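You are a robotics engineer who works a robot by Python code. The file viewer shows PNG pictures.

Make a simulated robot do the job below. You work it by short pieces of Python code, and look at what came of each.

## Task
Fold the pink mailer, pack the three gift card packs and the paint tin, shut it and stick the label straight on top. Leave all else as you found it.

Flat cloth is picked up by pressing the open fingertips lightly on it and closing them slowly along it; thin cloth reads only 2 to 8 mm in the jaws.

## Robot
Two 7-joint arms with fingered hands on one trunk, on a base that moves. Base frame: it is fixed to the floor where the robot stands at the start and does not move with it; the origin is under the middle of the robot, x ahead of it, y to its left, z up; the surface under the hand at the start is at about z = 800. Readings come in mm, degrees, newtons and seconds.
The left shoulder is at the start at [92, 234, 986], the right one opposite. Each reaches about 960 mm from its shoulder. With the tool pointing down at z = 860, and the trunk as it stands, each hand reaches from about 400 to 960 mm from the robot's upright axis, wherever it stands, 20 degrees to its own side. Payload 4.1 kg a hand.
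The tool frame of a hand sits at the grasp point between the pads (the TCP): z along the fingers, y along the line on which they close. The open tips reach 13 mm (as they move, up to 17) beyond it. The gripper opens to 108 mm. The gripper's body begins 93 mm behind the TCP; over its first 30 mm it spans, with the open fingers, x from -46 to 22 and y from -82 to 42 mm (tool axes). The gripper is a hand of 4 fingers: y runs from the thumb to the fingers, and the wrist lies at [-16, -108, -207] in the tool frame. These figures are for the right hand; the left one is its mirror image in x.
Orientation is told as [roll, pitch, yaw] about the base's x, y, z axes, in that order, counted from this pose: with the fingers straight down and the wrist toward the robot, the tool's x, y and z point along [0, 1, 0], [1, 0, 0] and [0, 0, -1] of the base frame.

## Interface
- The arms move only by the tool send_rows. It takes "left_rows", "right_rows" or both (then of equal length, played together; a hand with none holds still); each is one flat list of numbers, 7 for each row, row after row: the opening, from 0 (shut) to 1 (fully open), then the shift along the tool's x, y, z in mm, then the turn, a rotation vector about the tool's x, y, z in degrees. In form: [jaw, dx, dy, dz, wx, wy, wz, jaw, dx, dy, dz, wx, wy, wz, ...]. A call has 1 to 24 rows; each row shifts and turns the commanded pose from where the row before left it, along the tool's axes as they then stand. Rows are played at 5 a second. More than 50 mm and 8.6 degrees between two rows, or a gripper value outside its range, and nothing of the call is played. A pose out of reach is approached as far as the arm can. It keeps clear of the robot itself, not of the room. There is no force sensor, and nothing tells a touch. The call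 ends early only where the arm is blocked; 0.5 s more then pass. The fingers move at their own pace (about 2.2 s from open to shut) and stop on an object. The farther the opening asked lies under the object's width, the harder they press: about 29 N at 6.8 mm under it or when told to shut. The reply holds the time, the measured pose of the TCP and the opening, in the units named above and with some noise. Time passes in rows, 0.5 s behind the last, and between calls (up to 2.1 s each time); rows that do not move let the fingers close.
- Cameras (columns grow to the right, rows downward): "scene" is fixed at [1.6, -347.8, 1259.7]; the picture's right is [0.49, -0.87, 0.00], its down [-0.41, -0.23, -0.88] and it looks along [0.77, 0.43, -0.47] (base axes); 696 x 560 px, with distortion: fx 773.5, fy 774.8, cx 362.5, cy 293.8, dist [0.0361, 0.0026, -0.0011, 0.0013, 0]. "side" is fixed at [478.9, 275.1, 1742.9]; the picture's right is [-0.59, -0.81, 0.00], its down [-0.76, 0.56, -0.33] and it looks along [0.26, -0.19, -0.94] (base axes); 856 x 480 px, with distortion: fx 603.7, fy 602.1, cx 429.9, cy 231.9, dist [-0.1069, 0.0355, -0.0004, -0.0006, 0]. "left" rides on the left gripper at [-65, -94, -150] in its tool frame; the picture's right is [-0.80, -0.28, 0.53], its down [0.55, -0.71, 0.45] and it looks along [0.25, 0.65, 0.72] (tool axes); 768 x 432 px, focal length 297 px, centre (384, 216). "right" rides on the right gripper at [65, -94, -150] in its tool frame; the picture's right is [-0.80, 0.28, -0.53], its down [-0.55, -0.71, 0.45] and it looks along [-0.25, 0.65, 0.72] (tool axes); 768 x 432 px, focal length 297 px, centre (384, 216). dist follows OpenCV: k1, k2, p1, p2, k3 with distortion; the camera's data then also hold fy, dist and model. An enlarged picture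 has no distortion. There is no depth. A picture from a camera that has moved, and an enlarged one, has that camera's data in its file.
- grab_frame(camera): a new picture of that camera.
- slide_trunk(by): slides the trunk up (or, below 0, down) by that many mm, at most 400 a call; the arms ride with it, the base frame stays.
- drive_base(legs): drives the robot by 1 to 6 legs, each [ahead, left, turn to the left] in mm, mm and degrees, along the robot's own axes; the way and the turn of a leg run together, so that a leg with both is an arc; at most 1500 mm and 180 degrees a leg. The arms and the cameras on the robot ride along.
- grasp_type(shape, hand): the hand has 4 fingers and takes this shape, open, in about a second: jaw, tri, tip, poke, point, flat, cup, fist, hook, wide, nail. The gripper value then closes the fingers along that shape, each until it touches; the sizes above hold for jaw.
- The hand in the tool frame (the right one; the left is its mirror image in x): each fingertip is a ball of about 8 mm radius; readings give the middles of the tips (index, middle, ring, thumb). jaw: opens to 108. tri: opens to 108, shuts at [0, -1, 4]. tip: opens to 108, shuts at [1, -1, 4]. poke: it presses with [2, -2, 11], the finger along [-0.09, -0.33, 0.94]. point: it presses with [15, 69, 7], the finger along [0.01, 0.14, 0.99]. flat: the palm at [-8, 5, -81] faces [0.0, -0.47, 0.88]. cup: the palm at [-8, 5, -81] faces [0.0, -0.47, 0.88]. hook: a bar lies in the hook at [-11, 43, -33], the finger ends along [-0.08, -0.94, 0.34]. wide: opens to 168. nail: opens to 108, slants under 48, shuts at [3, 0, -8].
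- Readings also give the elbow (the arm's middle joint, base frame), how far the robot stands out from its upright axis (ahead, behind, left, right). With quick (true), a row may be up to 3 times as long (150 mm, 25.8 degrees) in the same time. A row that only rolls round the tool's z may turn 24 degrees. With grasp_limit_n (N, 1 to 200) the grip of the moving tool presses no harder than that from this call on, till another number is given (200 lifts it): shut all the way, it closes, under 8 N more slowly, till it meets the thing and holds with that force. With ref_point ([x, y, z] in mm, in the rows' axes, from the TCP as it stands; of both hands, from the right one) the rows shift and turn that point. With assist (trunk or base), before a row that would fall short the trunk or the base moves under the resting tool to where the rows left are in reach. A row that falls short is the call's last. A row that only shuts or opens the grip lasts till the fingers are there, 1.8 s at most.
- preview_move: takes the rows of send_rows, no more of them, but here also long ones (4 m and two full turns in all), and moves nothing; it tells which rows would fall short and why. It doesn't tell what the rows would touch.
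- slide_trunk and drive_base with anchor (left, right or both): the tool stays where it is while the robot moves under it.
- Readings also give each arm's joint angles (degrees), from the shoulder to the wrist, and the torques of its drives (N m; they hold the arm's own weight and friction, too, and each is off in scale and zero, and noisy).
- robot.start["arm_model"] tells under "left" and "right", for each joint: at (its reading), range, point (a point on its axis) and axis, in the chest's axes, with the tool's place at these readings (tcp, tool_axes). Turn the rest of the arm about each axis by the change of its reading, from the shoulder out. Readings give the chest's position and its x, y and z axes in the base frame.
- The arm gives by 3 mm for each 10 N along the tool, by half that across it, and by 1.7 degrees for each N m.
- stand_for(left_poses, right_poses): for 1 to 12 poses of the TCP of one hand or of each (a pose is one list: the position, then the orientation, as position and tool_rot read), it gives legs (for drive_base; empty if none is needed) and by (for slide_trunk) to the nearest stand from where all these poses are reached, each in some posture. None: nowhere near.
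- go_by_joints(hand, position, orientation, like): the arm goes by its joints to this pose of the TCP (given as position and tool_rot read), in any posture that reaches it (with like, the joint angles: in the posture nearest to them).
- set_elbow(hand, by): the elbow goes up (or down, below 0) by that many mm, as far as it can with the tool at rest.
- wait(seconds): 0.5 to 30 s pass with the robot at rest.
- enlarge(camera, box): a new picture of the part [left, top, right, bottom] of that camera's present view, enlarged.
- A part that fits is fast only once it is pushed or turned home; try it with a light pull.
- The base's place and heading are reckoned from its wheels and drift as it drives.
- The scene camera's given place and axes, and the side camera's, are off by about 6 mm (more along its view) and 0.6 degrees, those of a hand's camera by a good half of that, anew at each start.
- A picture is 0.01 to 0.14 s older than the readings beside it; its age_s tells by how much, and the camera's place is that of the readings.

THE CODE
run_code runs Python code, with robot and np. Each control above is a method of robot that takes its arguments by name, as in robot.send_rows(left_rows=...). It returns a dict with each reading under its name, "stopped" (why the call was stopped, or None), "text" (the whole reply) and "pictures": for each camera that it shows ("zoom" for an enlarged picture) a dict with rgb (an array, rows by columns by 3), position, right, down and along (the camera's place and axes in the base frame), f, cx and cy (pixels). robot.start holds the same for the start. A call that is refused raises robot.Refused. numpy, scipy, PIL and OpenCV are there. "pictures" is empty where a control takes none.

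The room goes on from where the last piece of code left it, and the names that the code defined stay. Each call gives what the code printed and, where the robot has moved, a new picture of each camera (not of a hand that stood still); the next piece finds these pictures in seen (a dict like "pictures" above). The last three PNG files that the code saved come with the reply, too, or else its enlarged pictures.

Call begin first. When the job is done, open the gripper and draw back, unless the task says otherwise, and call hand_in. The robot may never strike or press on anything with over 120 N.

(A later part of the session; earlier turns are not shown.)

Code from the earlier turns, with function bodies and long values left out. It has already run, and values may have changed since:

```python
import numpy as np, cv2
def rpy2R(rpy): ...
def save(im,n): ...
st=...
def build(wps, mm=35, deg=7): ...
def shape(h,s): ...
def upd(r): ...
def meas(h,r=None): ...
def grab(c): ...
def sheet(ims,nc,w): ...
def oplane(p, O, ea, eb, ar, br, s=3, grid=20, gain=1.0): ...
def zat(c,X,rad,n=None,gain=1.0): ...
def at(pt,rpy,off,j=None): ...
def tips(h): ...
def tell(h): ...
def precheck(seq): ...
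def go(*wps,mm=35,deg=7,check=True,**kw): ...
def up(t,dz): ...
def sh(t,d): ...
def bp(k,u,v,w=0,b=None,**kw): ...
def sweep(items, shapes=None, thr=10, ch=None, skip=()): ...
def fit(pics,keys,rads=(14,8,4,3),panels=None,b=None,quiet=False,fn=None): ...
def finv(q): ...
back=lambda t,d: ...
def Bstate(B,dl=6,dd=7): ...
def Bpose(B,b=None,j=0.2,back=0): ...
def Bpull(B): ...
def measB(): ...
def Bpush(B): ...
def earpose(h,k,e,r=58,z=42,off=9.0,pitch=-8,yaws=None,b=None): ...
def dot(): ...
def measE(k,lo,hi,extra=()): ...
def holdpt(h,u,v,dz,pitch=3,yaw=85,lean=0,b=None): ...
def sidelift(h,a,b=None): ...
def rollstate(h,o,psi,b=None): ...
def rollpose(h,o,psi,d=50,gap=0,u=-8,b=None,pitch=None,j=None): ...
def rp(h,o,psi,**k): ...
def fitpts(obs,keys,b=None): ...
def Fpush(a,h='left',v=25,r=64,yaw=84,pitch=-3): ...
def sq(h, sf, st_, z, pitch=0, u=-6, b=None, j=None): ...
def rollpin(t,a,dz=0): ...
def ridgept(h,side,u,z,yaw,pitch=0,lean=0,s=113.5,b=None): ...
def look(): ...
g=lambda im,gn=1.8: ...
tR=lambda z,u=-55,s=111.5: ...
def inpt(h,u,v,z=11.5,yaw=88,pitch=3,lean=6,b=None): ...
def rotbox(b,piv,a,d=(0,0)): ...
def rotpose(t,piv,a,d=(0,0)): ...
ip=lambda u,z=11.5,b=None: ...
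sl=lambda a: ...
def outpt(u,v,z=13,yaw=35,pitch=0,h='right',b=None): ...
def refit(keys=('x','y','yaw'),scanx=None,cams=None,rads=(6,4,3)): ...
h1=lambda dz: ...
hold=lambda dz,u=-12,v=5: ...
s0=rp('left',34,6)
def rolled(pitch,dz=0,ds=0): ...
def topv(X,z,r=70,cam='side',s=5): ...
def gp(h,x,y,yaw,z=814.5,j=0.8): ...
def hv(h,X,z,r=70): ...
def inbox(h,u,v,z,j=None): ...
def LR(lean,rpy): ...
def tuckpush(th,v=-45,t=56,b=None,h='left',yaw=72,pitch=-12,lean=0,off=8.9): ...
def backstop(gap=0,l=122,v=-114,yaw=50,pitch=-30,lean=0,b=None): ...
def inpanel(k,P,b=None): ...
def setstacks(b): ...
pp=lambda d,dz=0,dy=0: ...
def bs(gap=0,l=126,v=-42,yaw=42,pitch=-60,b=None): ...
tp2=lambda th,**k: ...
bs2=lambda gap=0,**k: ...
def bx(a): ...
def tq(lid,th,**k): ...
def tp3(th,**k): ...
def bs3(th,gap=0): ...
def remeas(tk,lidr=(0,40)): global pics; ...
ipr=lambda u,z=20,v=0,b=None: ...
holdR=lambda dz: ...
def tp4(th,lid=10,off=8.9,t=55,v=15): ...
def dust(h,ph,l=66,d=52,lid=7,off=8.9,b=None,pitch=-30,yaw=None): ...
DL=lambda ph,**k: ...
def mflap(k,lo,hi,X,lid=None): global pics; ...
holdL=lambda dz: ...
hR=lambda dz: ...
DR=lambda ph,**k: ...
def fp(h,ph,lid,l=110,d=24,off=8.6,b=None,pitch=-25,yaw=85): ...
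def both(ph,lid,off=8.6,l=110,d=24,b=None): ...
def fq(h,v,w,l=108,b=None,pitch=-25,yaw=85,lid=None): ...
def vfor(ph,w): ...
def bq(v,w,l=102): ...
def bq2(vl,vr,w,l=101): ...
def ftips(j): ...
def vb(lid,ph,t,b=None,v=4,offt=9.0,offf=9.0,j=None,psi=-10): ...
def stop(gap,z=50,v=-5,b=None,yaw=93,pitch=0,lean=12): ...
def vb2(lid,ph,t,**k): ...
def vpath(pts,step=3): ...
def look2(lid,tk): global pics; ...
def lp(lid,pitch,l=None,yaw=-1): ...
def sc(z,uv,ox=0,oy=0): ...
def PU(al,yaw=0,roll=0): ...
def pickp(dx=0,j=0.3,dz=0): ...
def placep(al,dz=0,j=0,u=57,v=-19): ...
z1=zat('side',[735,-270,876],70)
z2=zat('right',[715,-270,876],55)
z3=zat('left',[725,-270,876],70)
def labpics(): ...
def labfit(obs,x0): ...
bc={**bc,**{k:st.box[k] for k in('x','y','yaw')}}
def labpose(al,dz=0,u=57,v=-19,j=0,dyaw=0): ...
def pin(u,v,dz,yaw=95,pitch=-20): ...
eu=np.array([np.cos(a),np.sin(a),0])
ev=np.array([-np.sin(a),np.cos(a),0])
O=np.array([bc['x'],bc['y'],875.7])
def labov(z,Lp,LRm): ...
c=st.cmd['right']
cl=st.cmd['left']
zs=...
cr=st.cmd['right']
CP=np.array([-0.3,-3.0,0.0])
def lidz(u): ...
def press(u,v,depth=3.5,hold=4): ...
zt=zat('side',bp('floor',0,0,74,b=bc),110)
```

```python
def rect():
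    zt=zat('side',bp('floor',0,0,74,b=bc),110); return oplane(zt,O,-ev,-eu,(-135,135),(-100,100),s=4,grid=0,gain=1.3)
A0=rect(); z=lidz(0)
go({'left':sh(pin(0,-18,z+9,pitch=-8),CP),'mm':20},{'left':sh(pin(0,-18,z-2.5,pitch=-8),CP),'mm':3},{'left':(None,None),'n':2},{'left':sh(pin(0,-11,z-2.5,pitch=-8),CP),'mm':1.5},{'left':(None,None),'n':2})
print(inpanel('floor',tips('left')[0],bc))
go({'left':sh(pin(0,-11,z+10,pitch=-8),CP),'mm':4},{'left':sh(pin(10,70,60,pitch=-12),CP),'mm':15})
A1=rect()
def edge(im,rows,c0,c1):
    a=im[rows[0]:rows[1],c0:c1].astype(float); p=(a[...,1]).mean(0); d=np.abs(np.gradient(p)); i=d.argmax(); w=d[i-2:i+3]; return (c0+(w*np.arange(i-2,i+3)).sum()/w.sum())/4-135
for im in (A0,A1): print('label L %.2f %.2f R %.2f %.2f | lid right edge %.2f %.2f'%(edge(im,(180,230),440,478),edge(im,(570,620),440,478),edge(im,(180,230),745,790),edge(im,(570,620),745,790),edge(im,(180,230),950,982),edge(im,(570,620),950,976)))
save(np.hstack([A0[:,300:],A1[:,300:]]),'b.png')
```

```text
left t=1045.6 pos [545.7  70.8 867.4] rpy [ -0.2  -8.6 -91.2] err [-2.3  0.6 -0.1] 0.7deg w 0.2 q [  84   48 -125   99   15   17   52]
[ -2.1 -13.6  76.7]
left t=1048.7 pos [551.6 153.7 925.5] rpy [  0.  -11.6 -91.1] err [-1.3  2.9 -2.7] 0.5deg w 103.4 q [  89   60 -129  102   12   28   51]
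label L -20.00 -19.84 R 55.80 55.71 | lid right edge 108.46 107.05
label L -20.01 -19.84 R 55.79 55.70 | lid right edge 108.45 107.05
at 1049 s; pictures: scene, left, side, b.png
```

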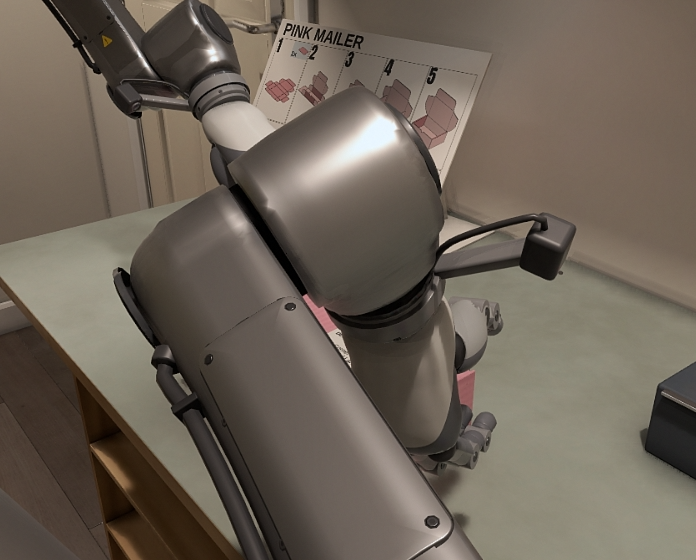

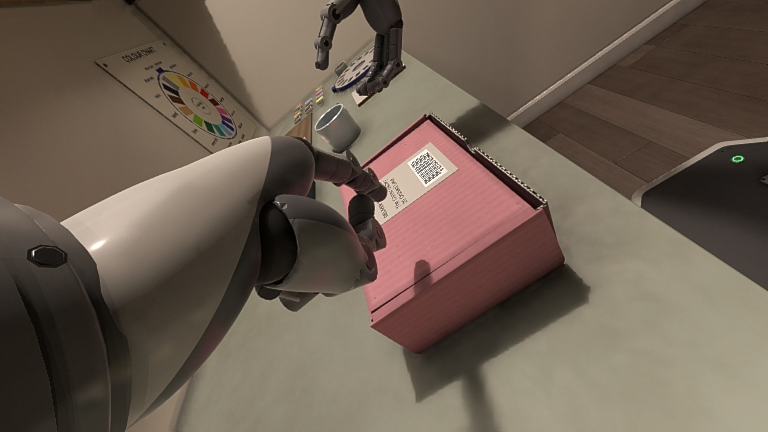

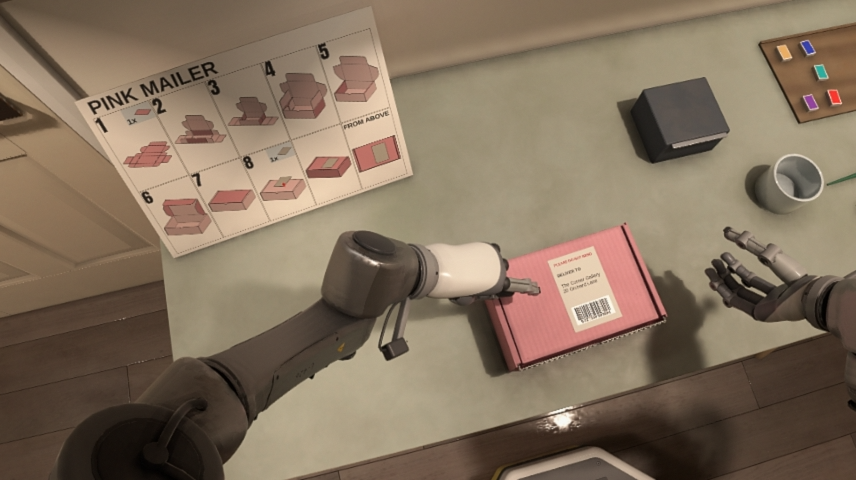

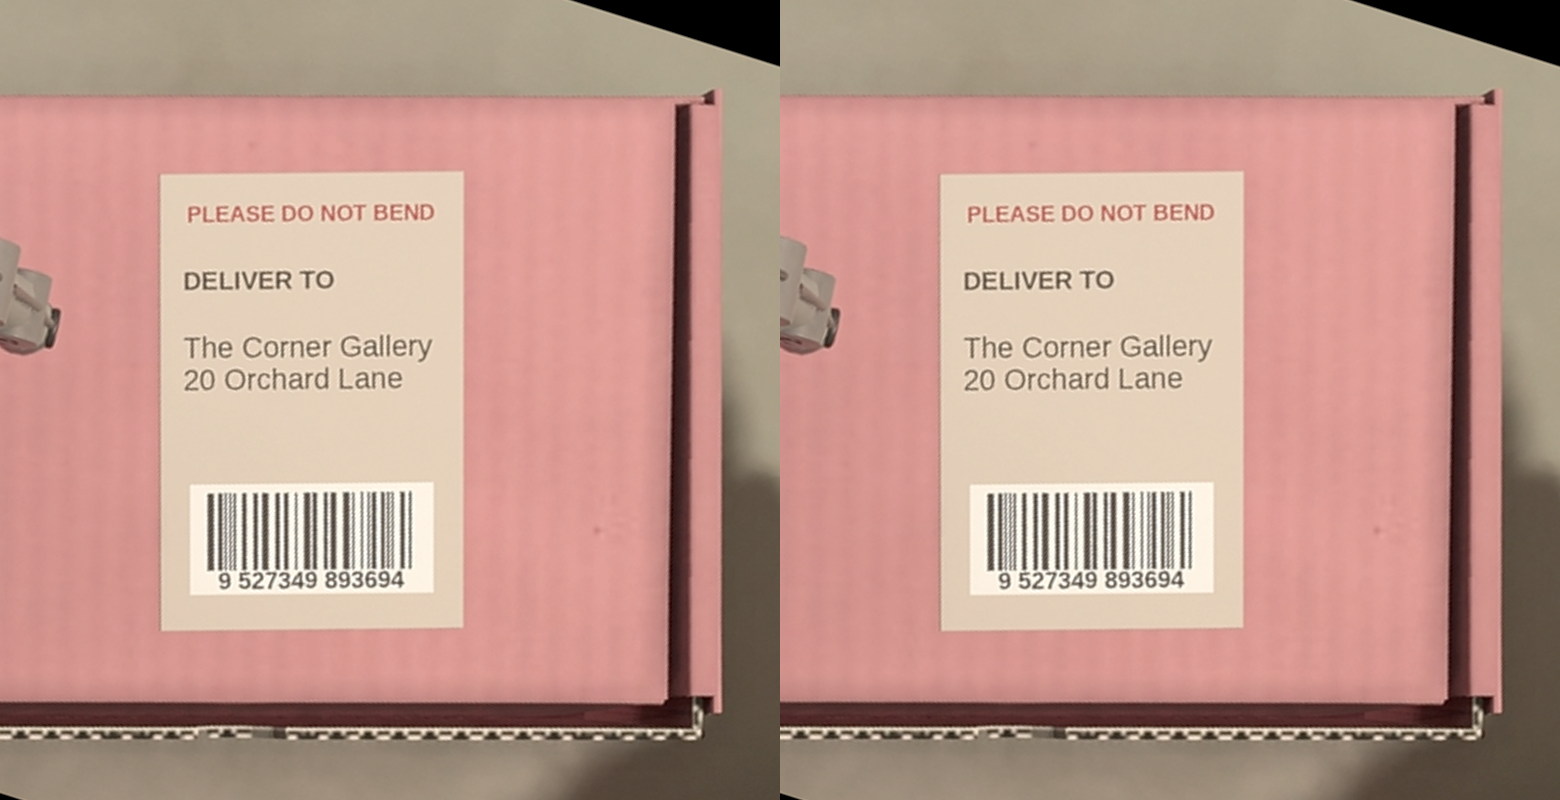

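```python
lw=(np.array([500,330,1060.]),rpy2R([0,-15,-60])); rw=(np.array([520,-420,1080.]),PU(22,10),1.0)
wps=[{'left':up(st.cmd['left'],70),'right':up(st.cmd['right'],70)},{'left':lw,'right':rw}]
seq=build(wps,mm=25)
sweep([(i,{'left':a,'right':b},bc) for i,(a,b) in enumerate(zip(seq['left'],seq['right']))],thr=35)
go(*wps,mm=25)
shape('left','jaw')
upd(robot.wait(seconds=25))
s1=grab('side'); c1=grab('scene')
s0=robot.start['pictures']['side']['rgb']; c0=robot.start['pictures']['scene']['rgb']
save(sheet([s0,s1['rgb'],c0,c1['rgb']],2,856),'a.png')
z1=zat('scene',bp('floor',0,0,45,b=bc),135); z2=zat('side',bp('floor',0,0,60,b=bc),100); z3=zat('left',bp('floor',0,0,50,b=bc),110)
save(sheet([g(z['rgb'],1.3) for z in (z1,z2,z3)],2,800),'b.png')
```

```text
r:IK -25@5
PREVIEW (13 rows): ['right hand would fall short: row 3, 4, 6 (row 3: joint 3, 4 at its end (1 is at the shoulder); short by 13.0 mm and 0.0 degrees; another posture of the arm reaches the last pose; with assist the robot looks for a place from which the rows are in reach)']
Traceback (most recent call last):
  File "code213", line 5, in <module>
    go(*wps,mm=25)
    ~~^^^^^^^^^^^^
RuntimeError: preview says short; nothing moved
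at 1049 s; pictures: scene, side
```

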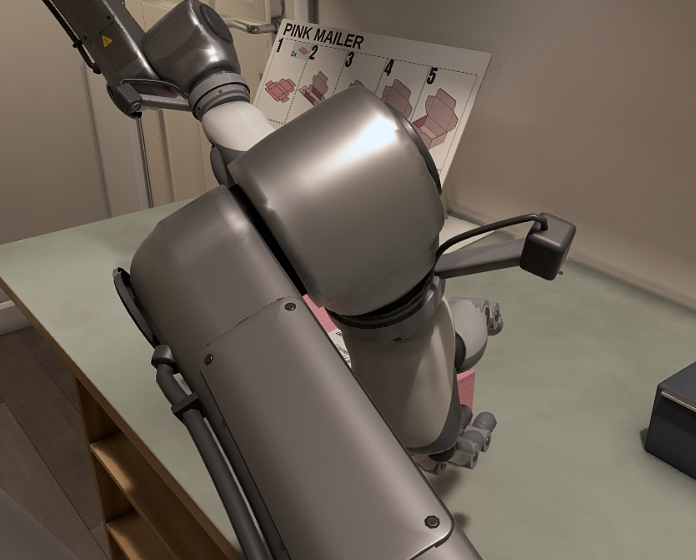

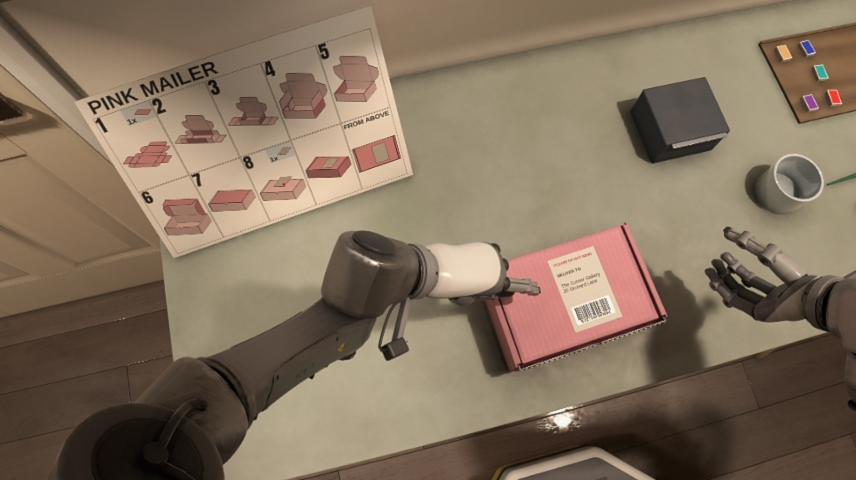

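```python
rw=(np.array([590,-470,1070.]),PU(15,0),1.0)
wps=[{'left':up(st.cmd['left'],70),'right':(np.array([590,-240,1020.]),PU(18,10),0.6)},{'left':lw,'right':rw}]
seq=build(wps,mm=25)
sweep([(i,{'left':a,'right':b},bc) for i,(a,b) in enumerate(zip(seq['left'],seq['right']))],thr=35)
go(*wps,mm=25)
shape('left','jaw')
upd(robot.wait(seconds=25))
s1=grab('side'); c1=grab('scene')
s0=robot.start['pictures']['side']['rgb']; c0=robot.start['pictures']['scene']['rgb']
save(sheet([s0,s1['rgb'],c0,c1['rgb']],2,856),'a.png')
z1=zat('scene',bp('floor',0,0,45,b=bc),135); z2=zat('side',bp('floor',0,0,60,b=bc),100); z3=zat('left',bp('floor',0,0,50,b=bc),110)
save(sheet([g(z['rgb'],1.3) for z in (z1,z2,z3)],2,800),'b.png')
```

```text
all clear
left t=1052.9 pos [ 498.8  330.5 1058.9] rpy [ -0.  -15.  -59.9] err [-1.2  0.5 -1.1] 0.1deg w 103.4 q [  91  100 -123  117   -9   24   80]
right t=1052.9 pos [ 591.1 -468.8 1069.3] rpy [   0.3   74.9 -179.8] err [ 1.1  1.2 -0.7] 0.2deg w 104.8 q [   6   86  -16  130   50  -59 -127]
left jaw [[-9.1, 60.8, 3.2], [9.6, 56.9, 4.1], [28.1, 49.7, 2.0], [7.1, -57.3, 3.5]]
at 1079 s; pictures: scene, right, left, side, a.png, b.png
```

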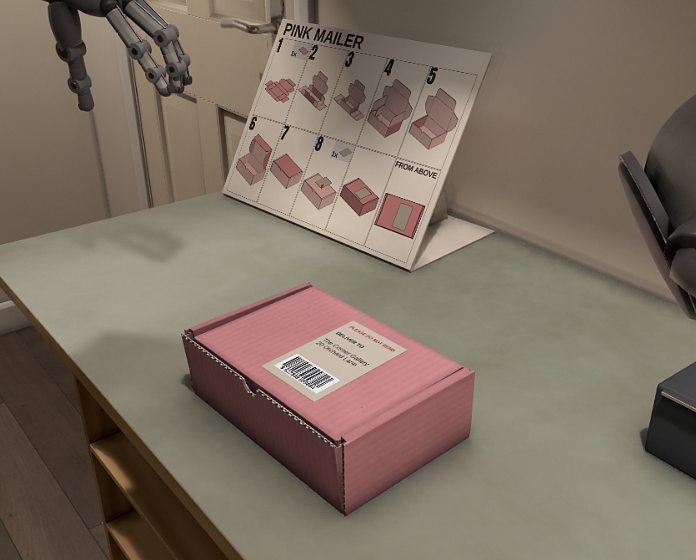

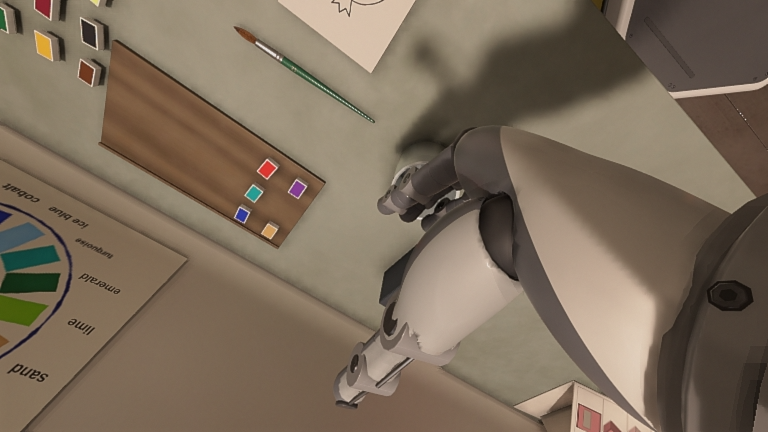

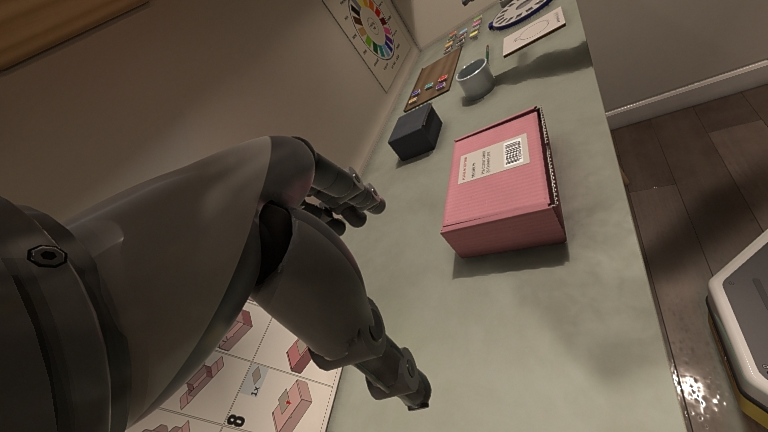

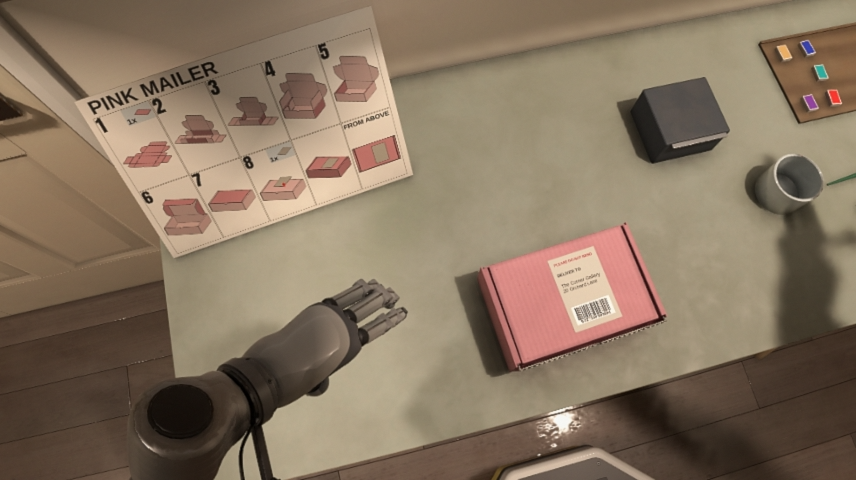

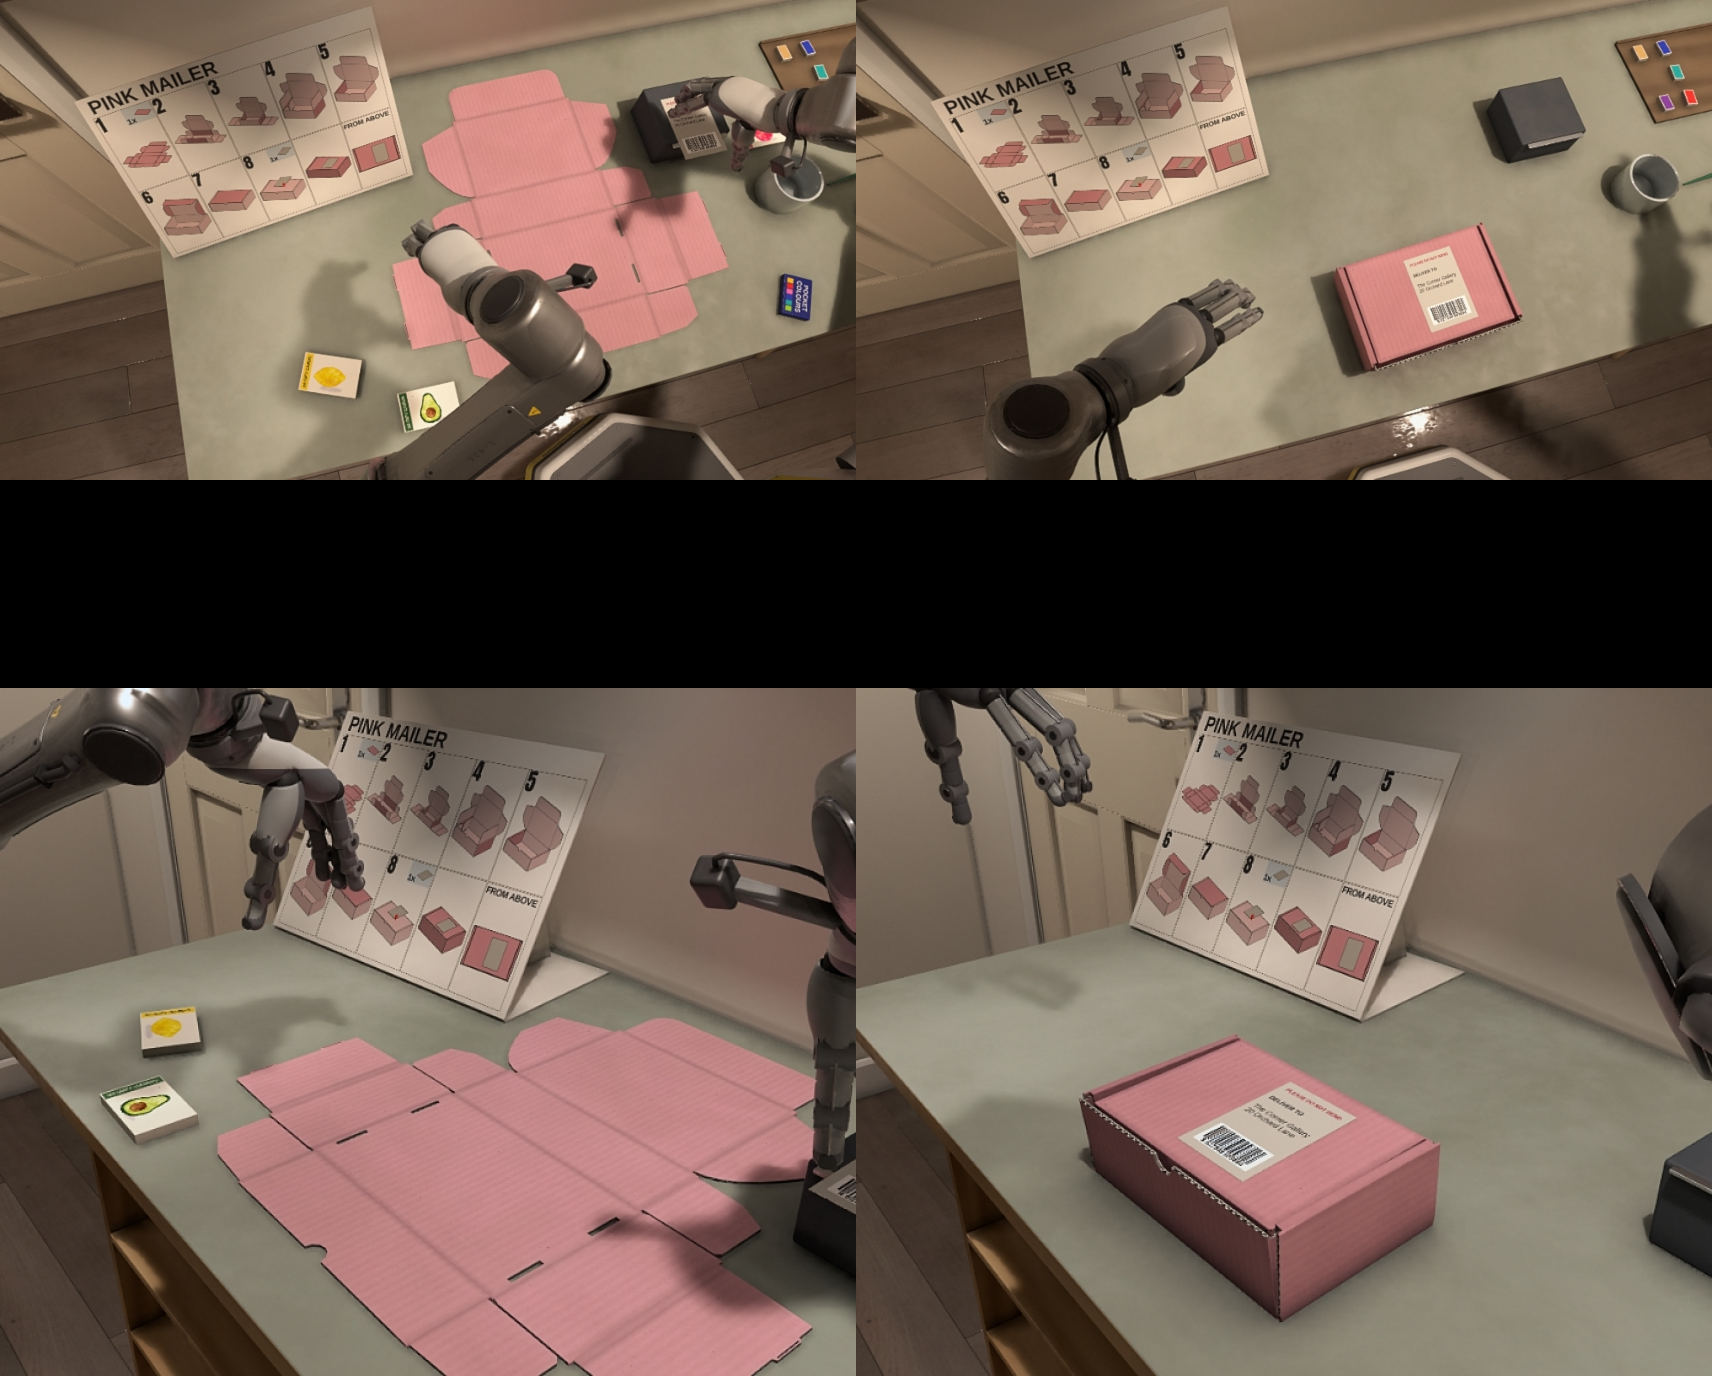

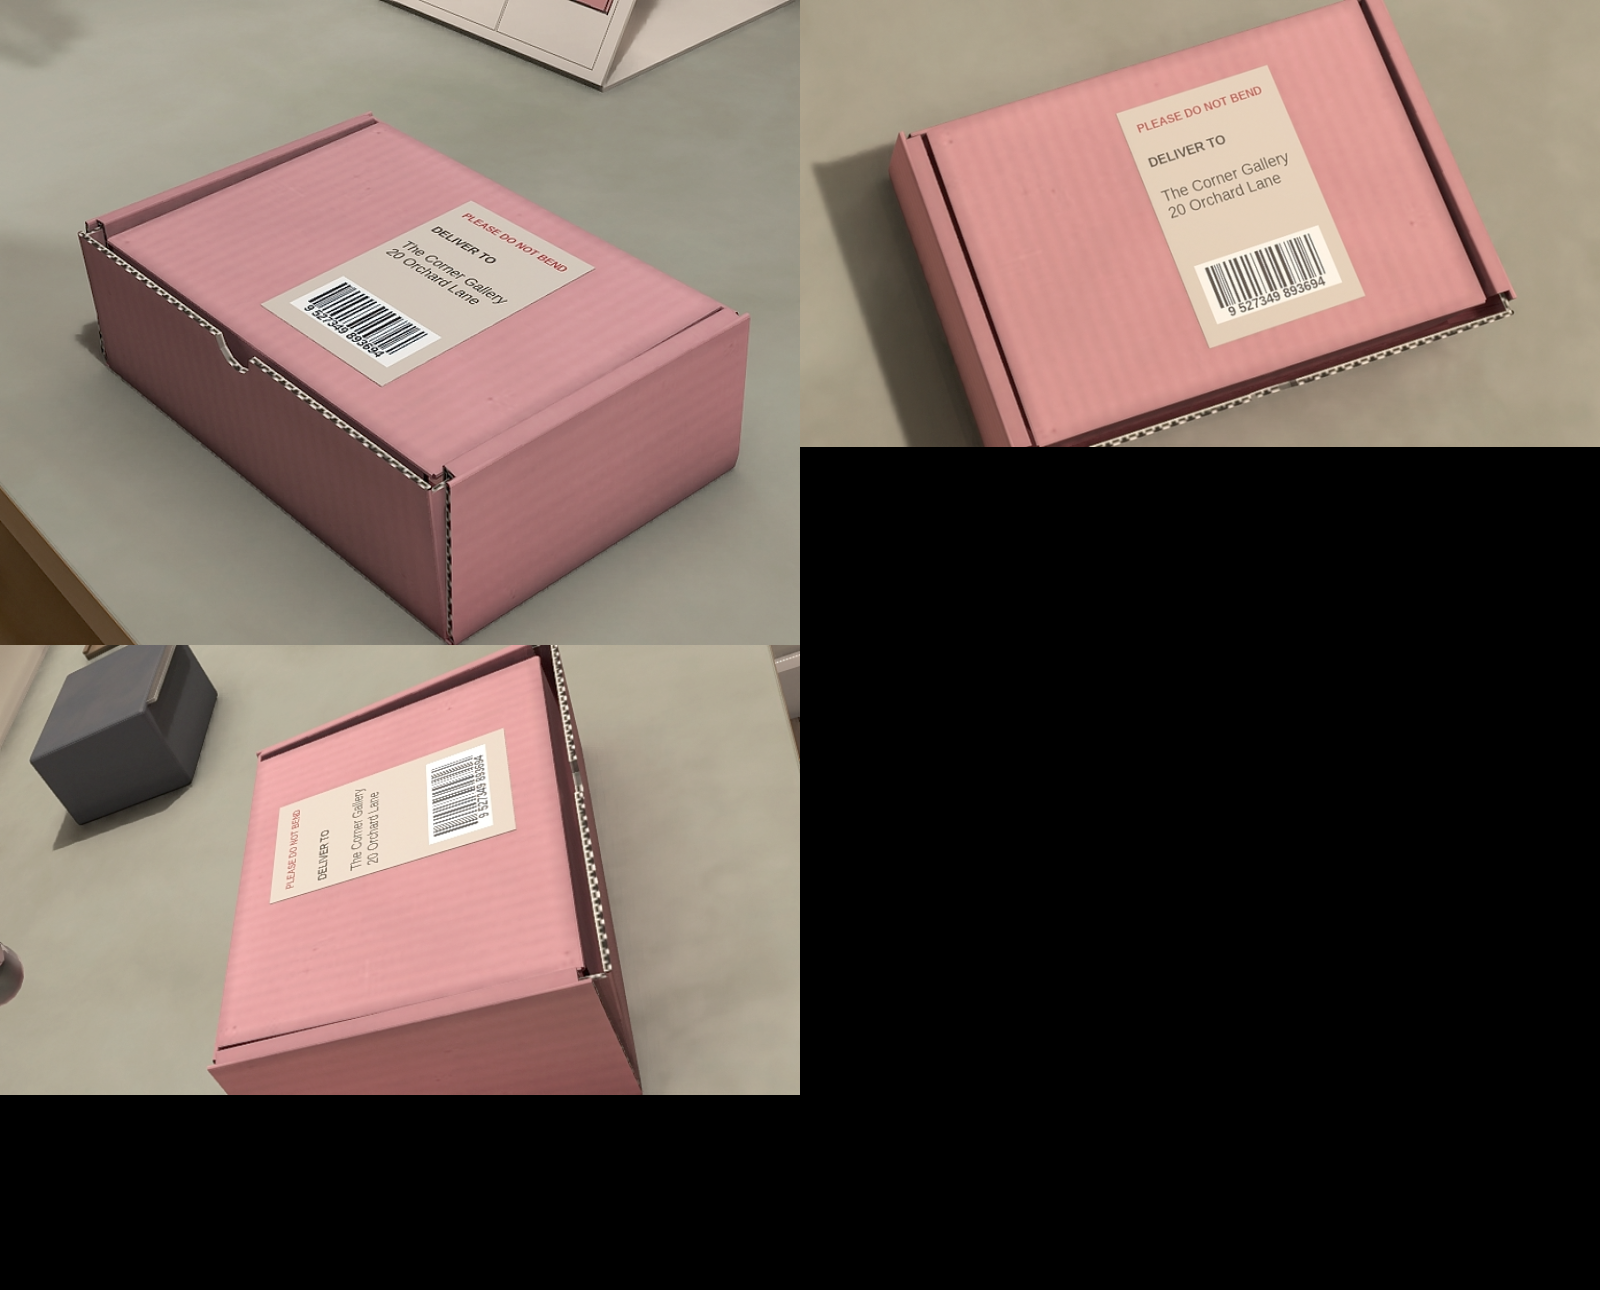

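```python
def measF():
    st.box=dict(bc); ps=[zat('scene',bp('floor',-40,0,45,b=bc),125),zat('side',bp('floor',0,0,60,b=bc),125)]
    fit(ps,['x','y','yaw','F'],rads=(8,5,3),panels=['F','oL','oR','B','rL','rR']); return ps
measF()
THT=np.array([1,-9,3.])
def fpush(u,z=64.5,v=-28,j=0): return at(bp('floor',u,v,z,b=bc),PU(22,bc['yaw']+8),THT,j)
go({'left':(np.array([520,230,1000.]),rpy2R([0,-12,-85]))}); shape('left','point')
wps=[{'right':(np.array([580,-260,1000.]),PU(20,10),0.3),'left':sh(pin(10,70,60,pitch=-12),CP)},{'right':(np.array([470,-80,950.]),PU(22,12),0),'left':sh(pin(0,40,20,pitch=-10),CP)},{'right':fpush(-112,z=105)},{'right':fpush(-104),'mm':12}]
seq=build(wps,mm=20)
sweep([(i,{'left':a,'right':b},bc) for i,(a,b) in enumerate(zip(seq['left'],seq['right']))],thr=22)
sweep([('push',{'left':pin(0,40,lidz(0)-3,pitch=-10),'right':fpush(-85)},{**bc,'F':90})],thr=15)
print(precheck(seq))
```

```text
fit {'x': 531.4, 'y': 15.8, 'yaw': 3.5, 'F': 84.7} n 315 med 0.44 {'F': 96}
left t=1080.9 pos [522.4 229.9 996.6] rpy [ -0.1 -11.7 -85. ] err [ 2.4 -0.1 -3.4] 0.3deg w 103.2 q [  87   78 -120  107  -10   32   72]
left point [[-14.0, 66.7, 2.1], [11.1, -7.8, -54.7], [26.9, -11.2, -63.4], [-10.9, 36.2, -28.7]]
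r:thumbtip/F 12@31; r:indextip/F 18@31; l:indextip/lid 20@22; r:middletip/F 21@31
l:indextip/lid -6@push; r:thumbtip/F -1@push; r:thumbtip/tuck 3@push; r:indextip/F 4@push; r:thumbtip/lid 5@push; l:index2/lid 6@push; r:middletip/F 7@push; r:indextip/tuck 7@push; r:middletip/tuck 10@push; l:middletip/rL 12@push; l:middle2/rL 12@push; l:middletip/iL 12@push; l:middle2/iL 12@push; l:middletip/dL 12@push; l:middle2/dL 12@push; l:middle2/lid 12@push; l:middletip/lid 12@push; r:ringtip/F 13@push; l:middletip/oL 13@push; l:middle2/oL 13@push; l:ring2/rL 14@push; l:ringtip/rL 14@push; l:ring2/iL 14@push; l:ringtip/iL 14@push; l:ring2/dL 14@push; l:ringtip/dL 14@push; l:ring2/lid 14@push; l:ringtip/lid 14@push; l:thumbtip/lid 15@push; l:thumb2/lid 15@push
True
at 1082 s; pictures: scene, left, side, 1911_zoom.png, 1912_zoom.png
```

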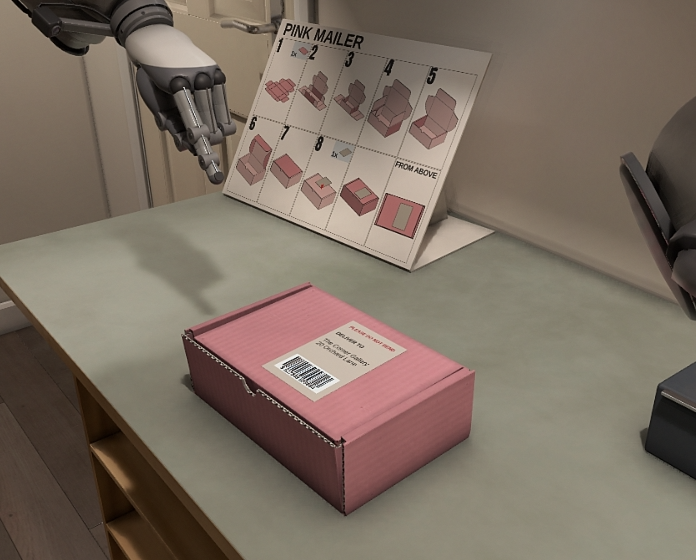

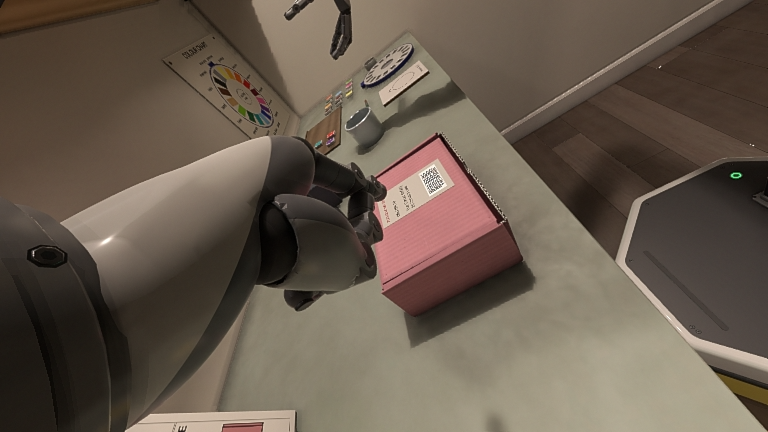

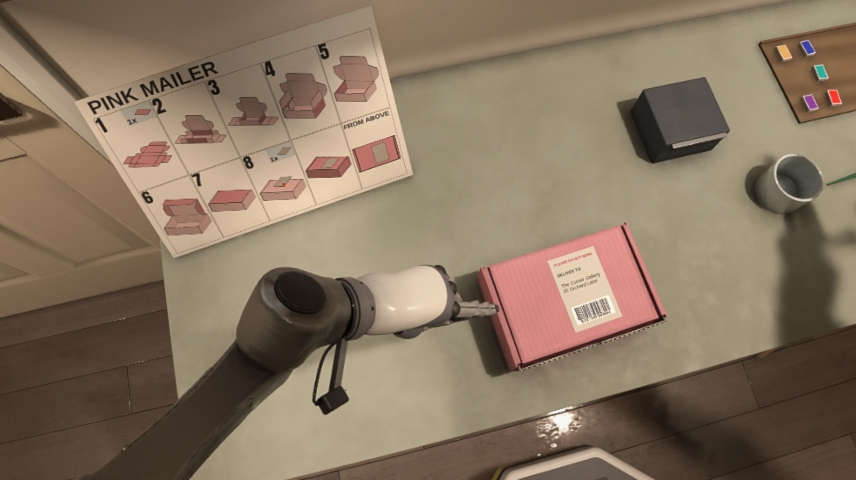

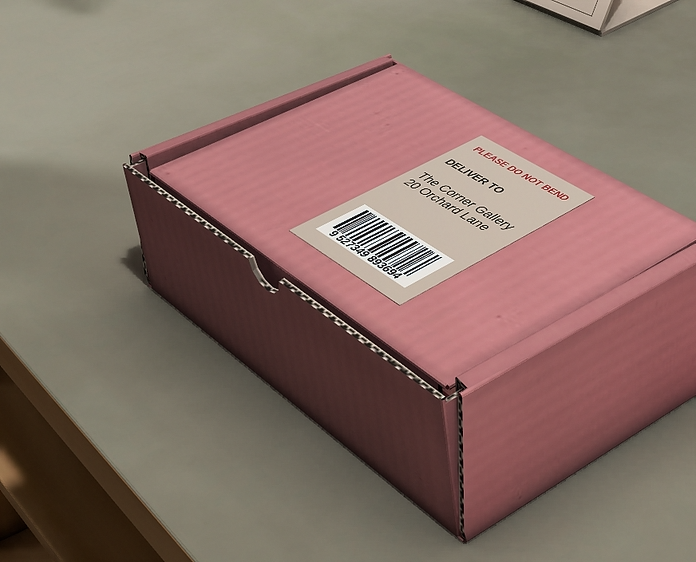

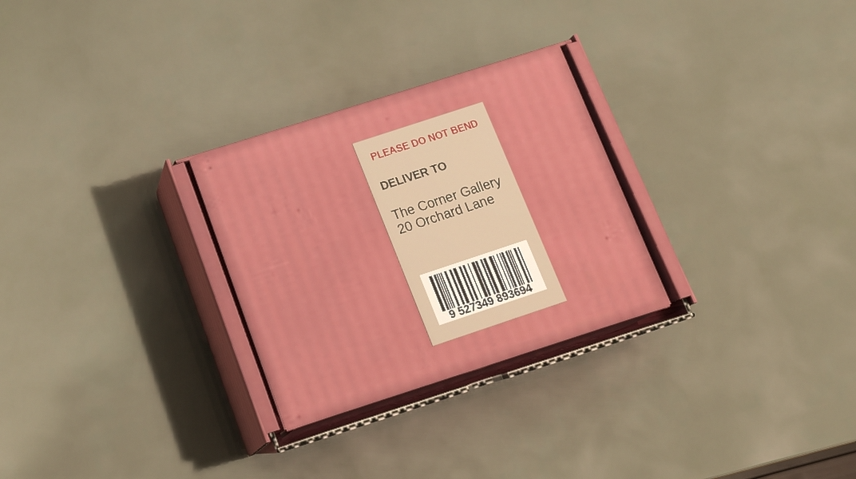

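```python
hold=lambda dz: sh(pin(20,-20,lidz(20)+dz,pitch=-8),CP)
sweep([('push',{'left':hold(-3),'right':fpush(-85)},{**bc,'F':90})],thr=8)
go(*wps,mm=20)
go({'left':hold(9),'mm':15},{'left':hold(-3.5),'mm':3})
go({'right':fpush(-94),'mm':4},{'right':fpush(-85.0),'mm':1.5})
upd(robot.wait(seconds=6))
print('thumb',inpanel('floor',tips('right')[3],bc))
A0=rect()
go({'right':fpush(-92),'mm':1.5},{'right':fpush(-108),'mm':6})
go({'left':hold(10),'mm':4},{'left':sh(pin(10,70,60,pitch=-12),CP),'right':fpush(-115,z=110),'mm':15})
upd(robot.wait(seconds=4))
A1=rect()
save(np.vstack([A0[400:],A1[400:]]),'b.png')
```

```text
l:indextip/lid -5@push; r:thumbtip/F -1@push; r:thumbtip/tuck 3@push; r:indextip/F 4@push; r:thumbtip/lid 5@push; l:index2/lid 7@push; r:middletip/F 7@push; r:indextip/tuck 7@push
left t=1090.8 pos [543.2 123.5 889.1] rpy [  0.  -10.  -91.2] err [-1.6  2.7 -1.5] 0.2deg w 103.6 q [  78   57 -116   97   -8   24   68]
right t=1090.8 pos [422.1 -18.6 859. ] rpy [   0.4   68.  -168. ] err [-0.3 -0.6  0.4] 0.2deg w 0.1 q [  23   24  -81  130   -5 -101 -103]
left t=1093.3 pos [568.9  65.3 868.4] rpy [ -0.4  -8.9 -91.1] err [0.4 2.8 1.4] 1.0deg w 0.1 q [  79   47 -116   90   -6   23   71]
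right t=1095.6 pos [440.6 -17.3 858.7] rpy [   0.4   68.1 -168. ] err [-0.8 -0.5  0.1] 0.2deg w 0.1 q [  25   24  -79  128   -2 -100 -104]
thumb [-89.2 -29.7  59.9]
right t=1103.7 pos [420.  -19.2 857.6] rpy [   0.2   68.  -168. ] err [ 1.5 -1.  -1. ] 0.3deg w 0.1 q [  23   24  -81  130   -5 -101 -103]
left t=1106.4 pos [552.6 154.1 924.6] rpy [  0.  -11.8 -91. ] err [-0.3  3.3 -3.6] 0.5deg w 0.2 q [  80   62 -116   97   -8   30   68]
right t=1106.4 pos [413.  -20.4 904. ] rpy [   0.1   67.9 -168. ] err [ 1.5 -1.6 -0.1] 0.4deg w 0.1 q [  25   22  -79  137   -3 -110 -104]
at 1110 s; pictures: scene, right, left, side, b.png
```

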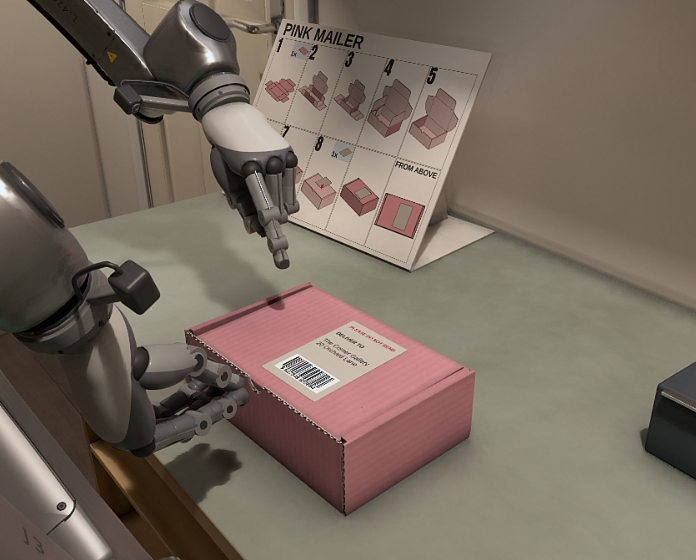

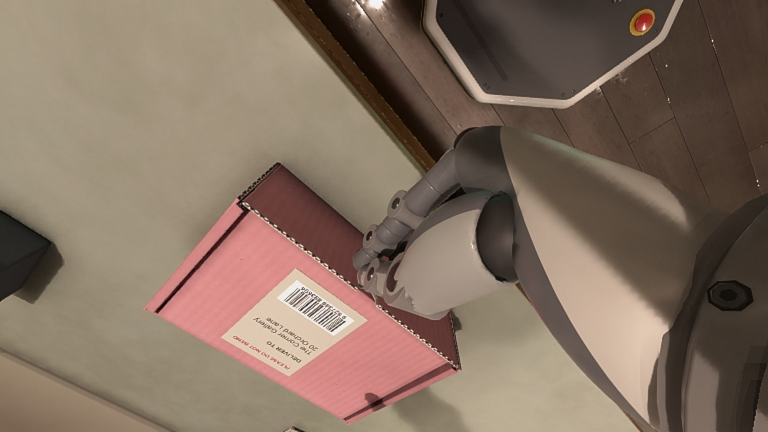

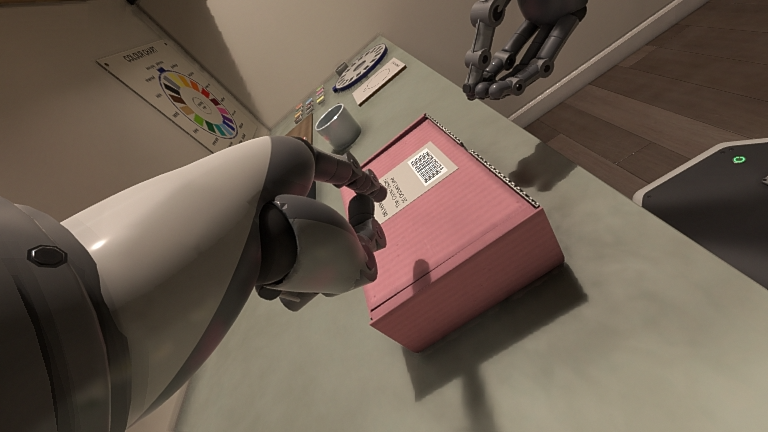

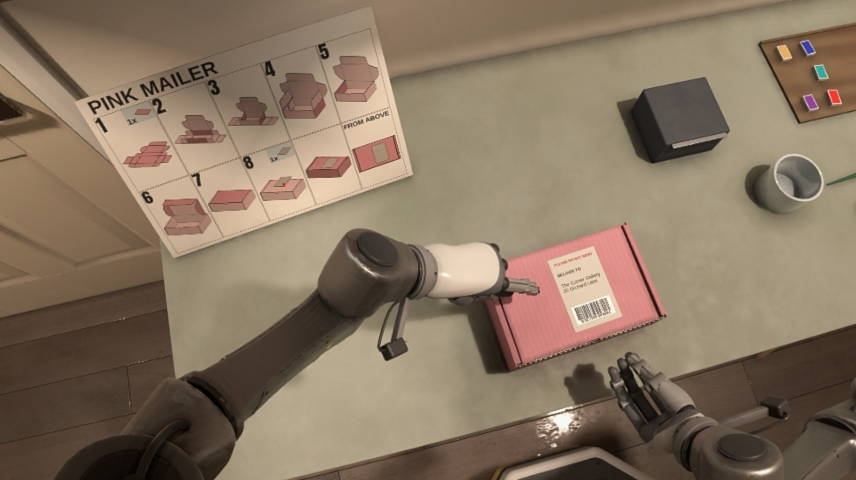

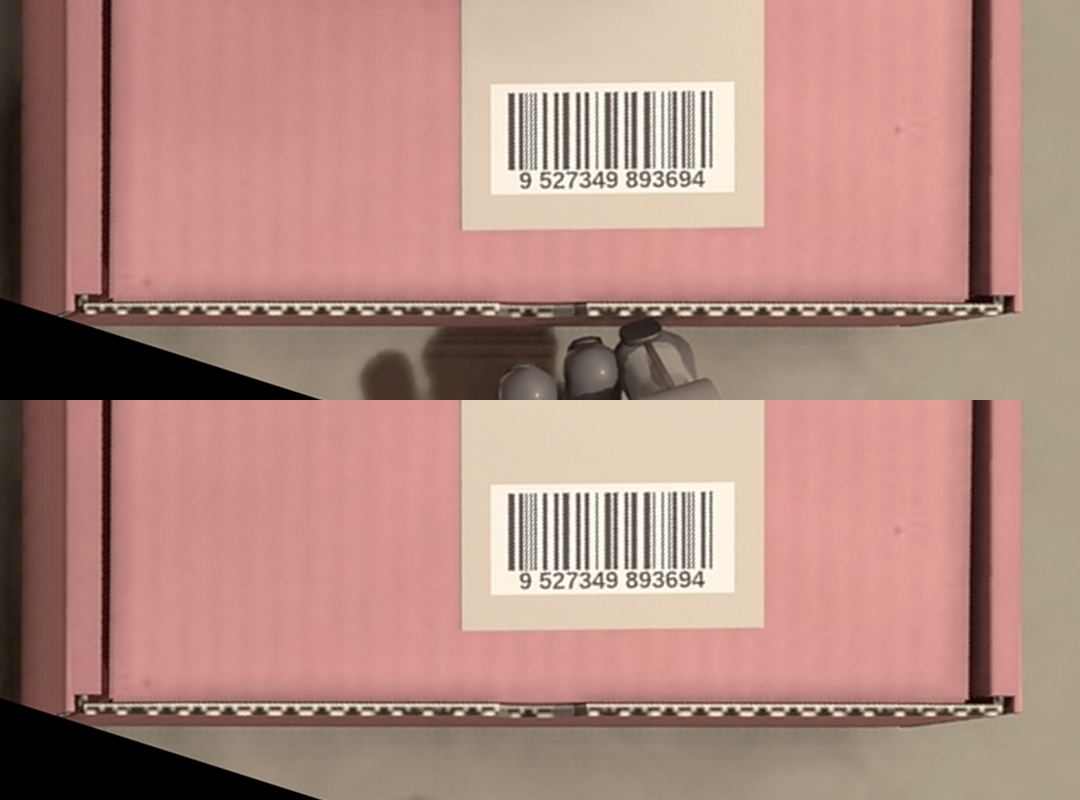

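```python
wps=[{'right':(np.array([470,-80,960.]),PU(22,12),0.3),'left':up(st.cmd['left'],60)},{'right':(np.array([590,-250,1010.]),PU(18,10),0.7),'left':(np.array([520,250,1020.]),rpy2R([0,-12,-80]))},{'left':lw,'right':rw}]
seq=build(wps,mm=25)
sweep([(i,{'left':a,'right':b},{**bc,'F':90}) for i,(a,b) in enumerate(zip(seq['left'],seq['right']))],thr=25)
go(*wps,mm=25)
shape('left','jaw')
upd(robot.wait(seconds=30))
bc={**bc,'F':89.5}; ps=measF()
A1=rect()
print('label L %.2f %.2f R %.2f %.2f'%(edge(A1,(180,230),440,478),edge(A1,(570,620),440,478),edge(A1,(180,230),745,790),edge(A1,(570,620),745,790)))
print(st.last['left_gripper_width'],st.last['right_gripper_width'])
save(g(ps[0]['rgb'],1.3),'a.png'); save(A1,'b.png')
```

```text
all clear
left t=1116.2 pos [ 498.6  329.9 1058.2] rpy [ -0.  -15.  -59.7] err [-1.4 -0.1 -1.8] 0.3deg w 0.2 q [  88  100 -121  117   -9   24   80]
right t=1116.2 pos [ 590.5 -469.7 1072.4] rpy [   0.9   75.1 -179.3] err [0.5 0.3 2.4] 0.3deg w 104.7 q [   4   73   -6  130   50  -71 -136]
left jaw [[-8.7, 60.4, 4.3], [10.7, 57.8, 4.7], [27.3, 48.9, 2.2], [6.8, -57.3, 3.1]]
fit {'x': 531.3, 'y': 15.6, 'yaw': 3.5, 'F': 89.3} n 362 med 0.44 {'F': 128}
label L -19.83 -19.68 R 55.99 55.91
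104.2 105.8
at 1147 s; pictures: scene, right, left, side, a.png, b.png
```

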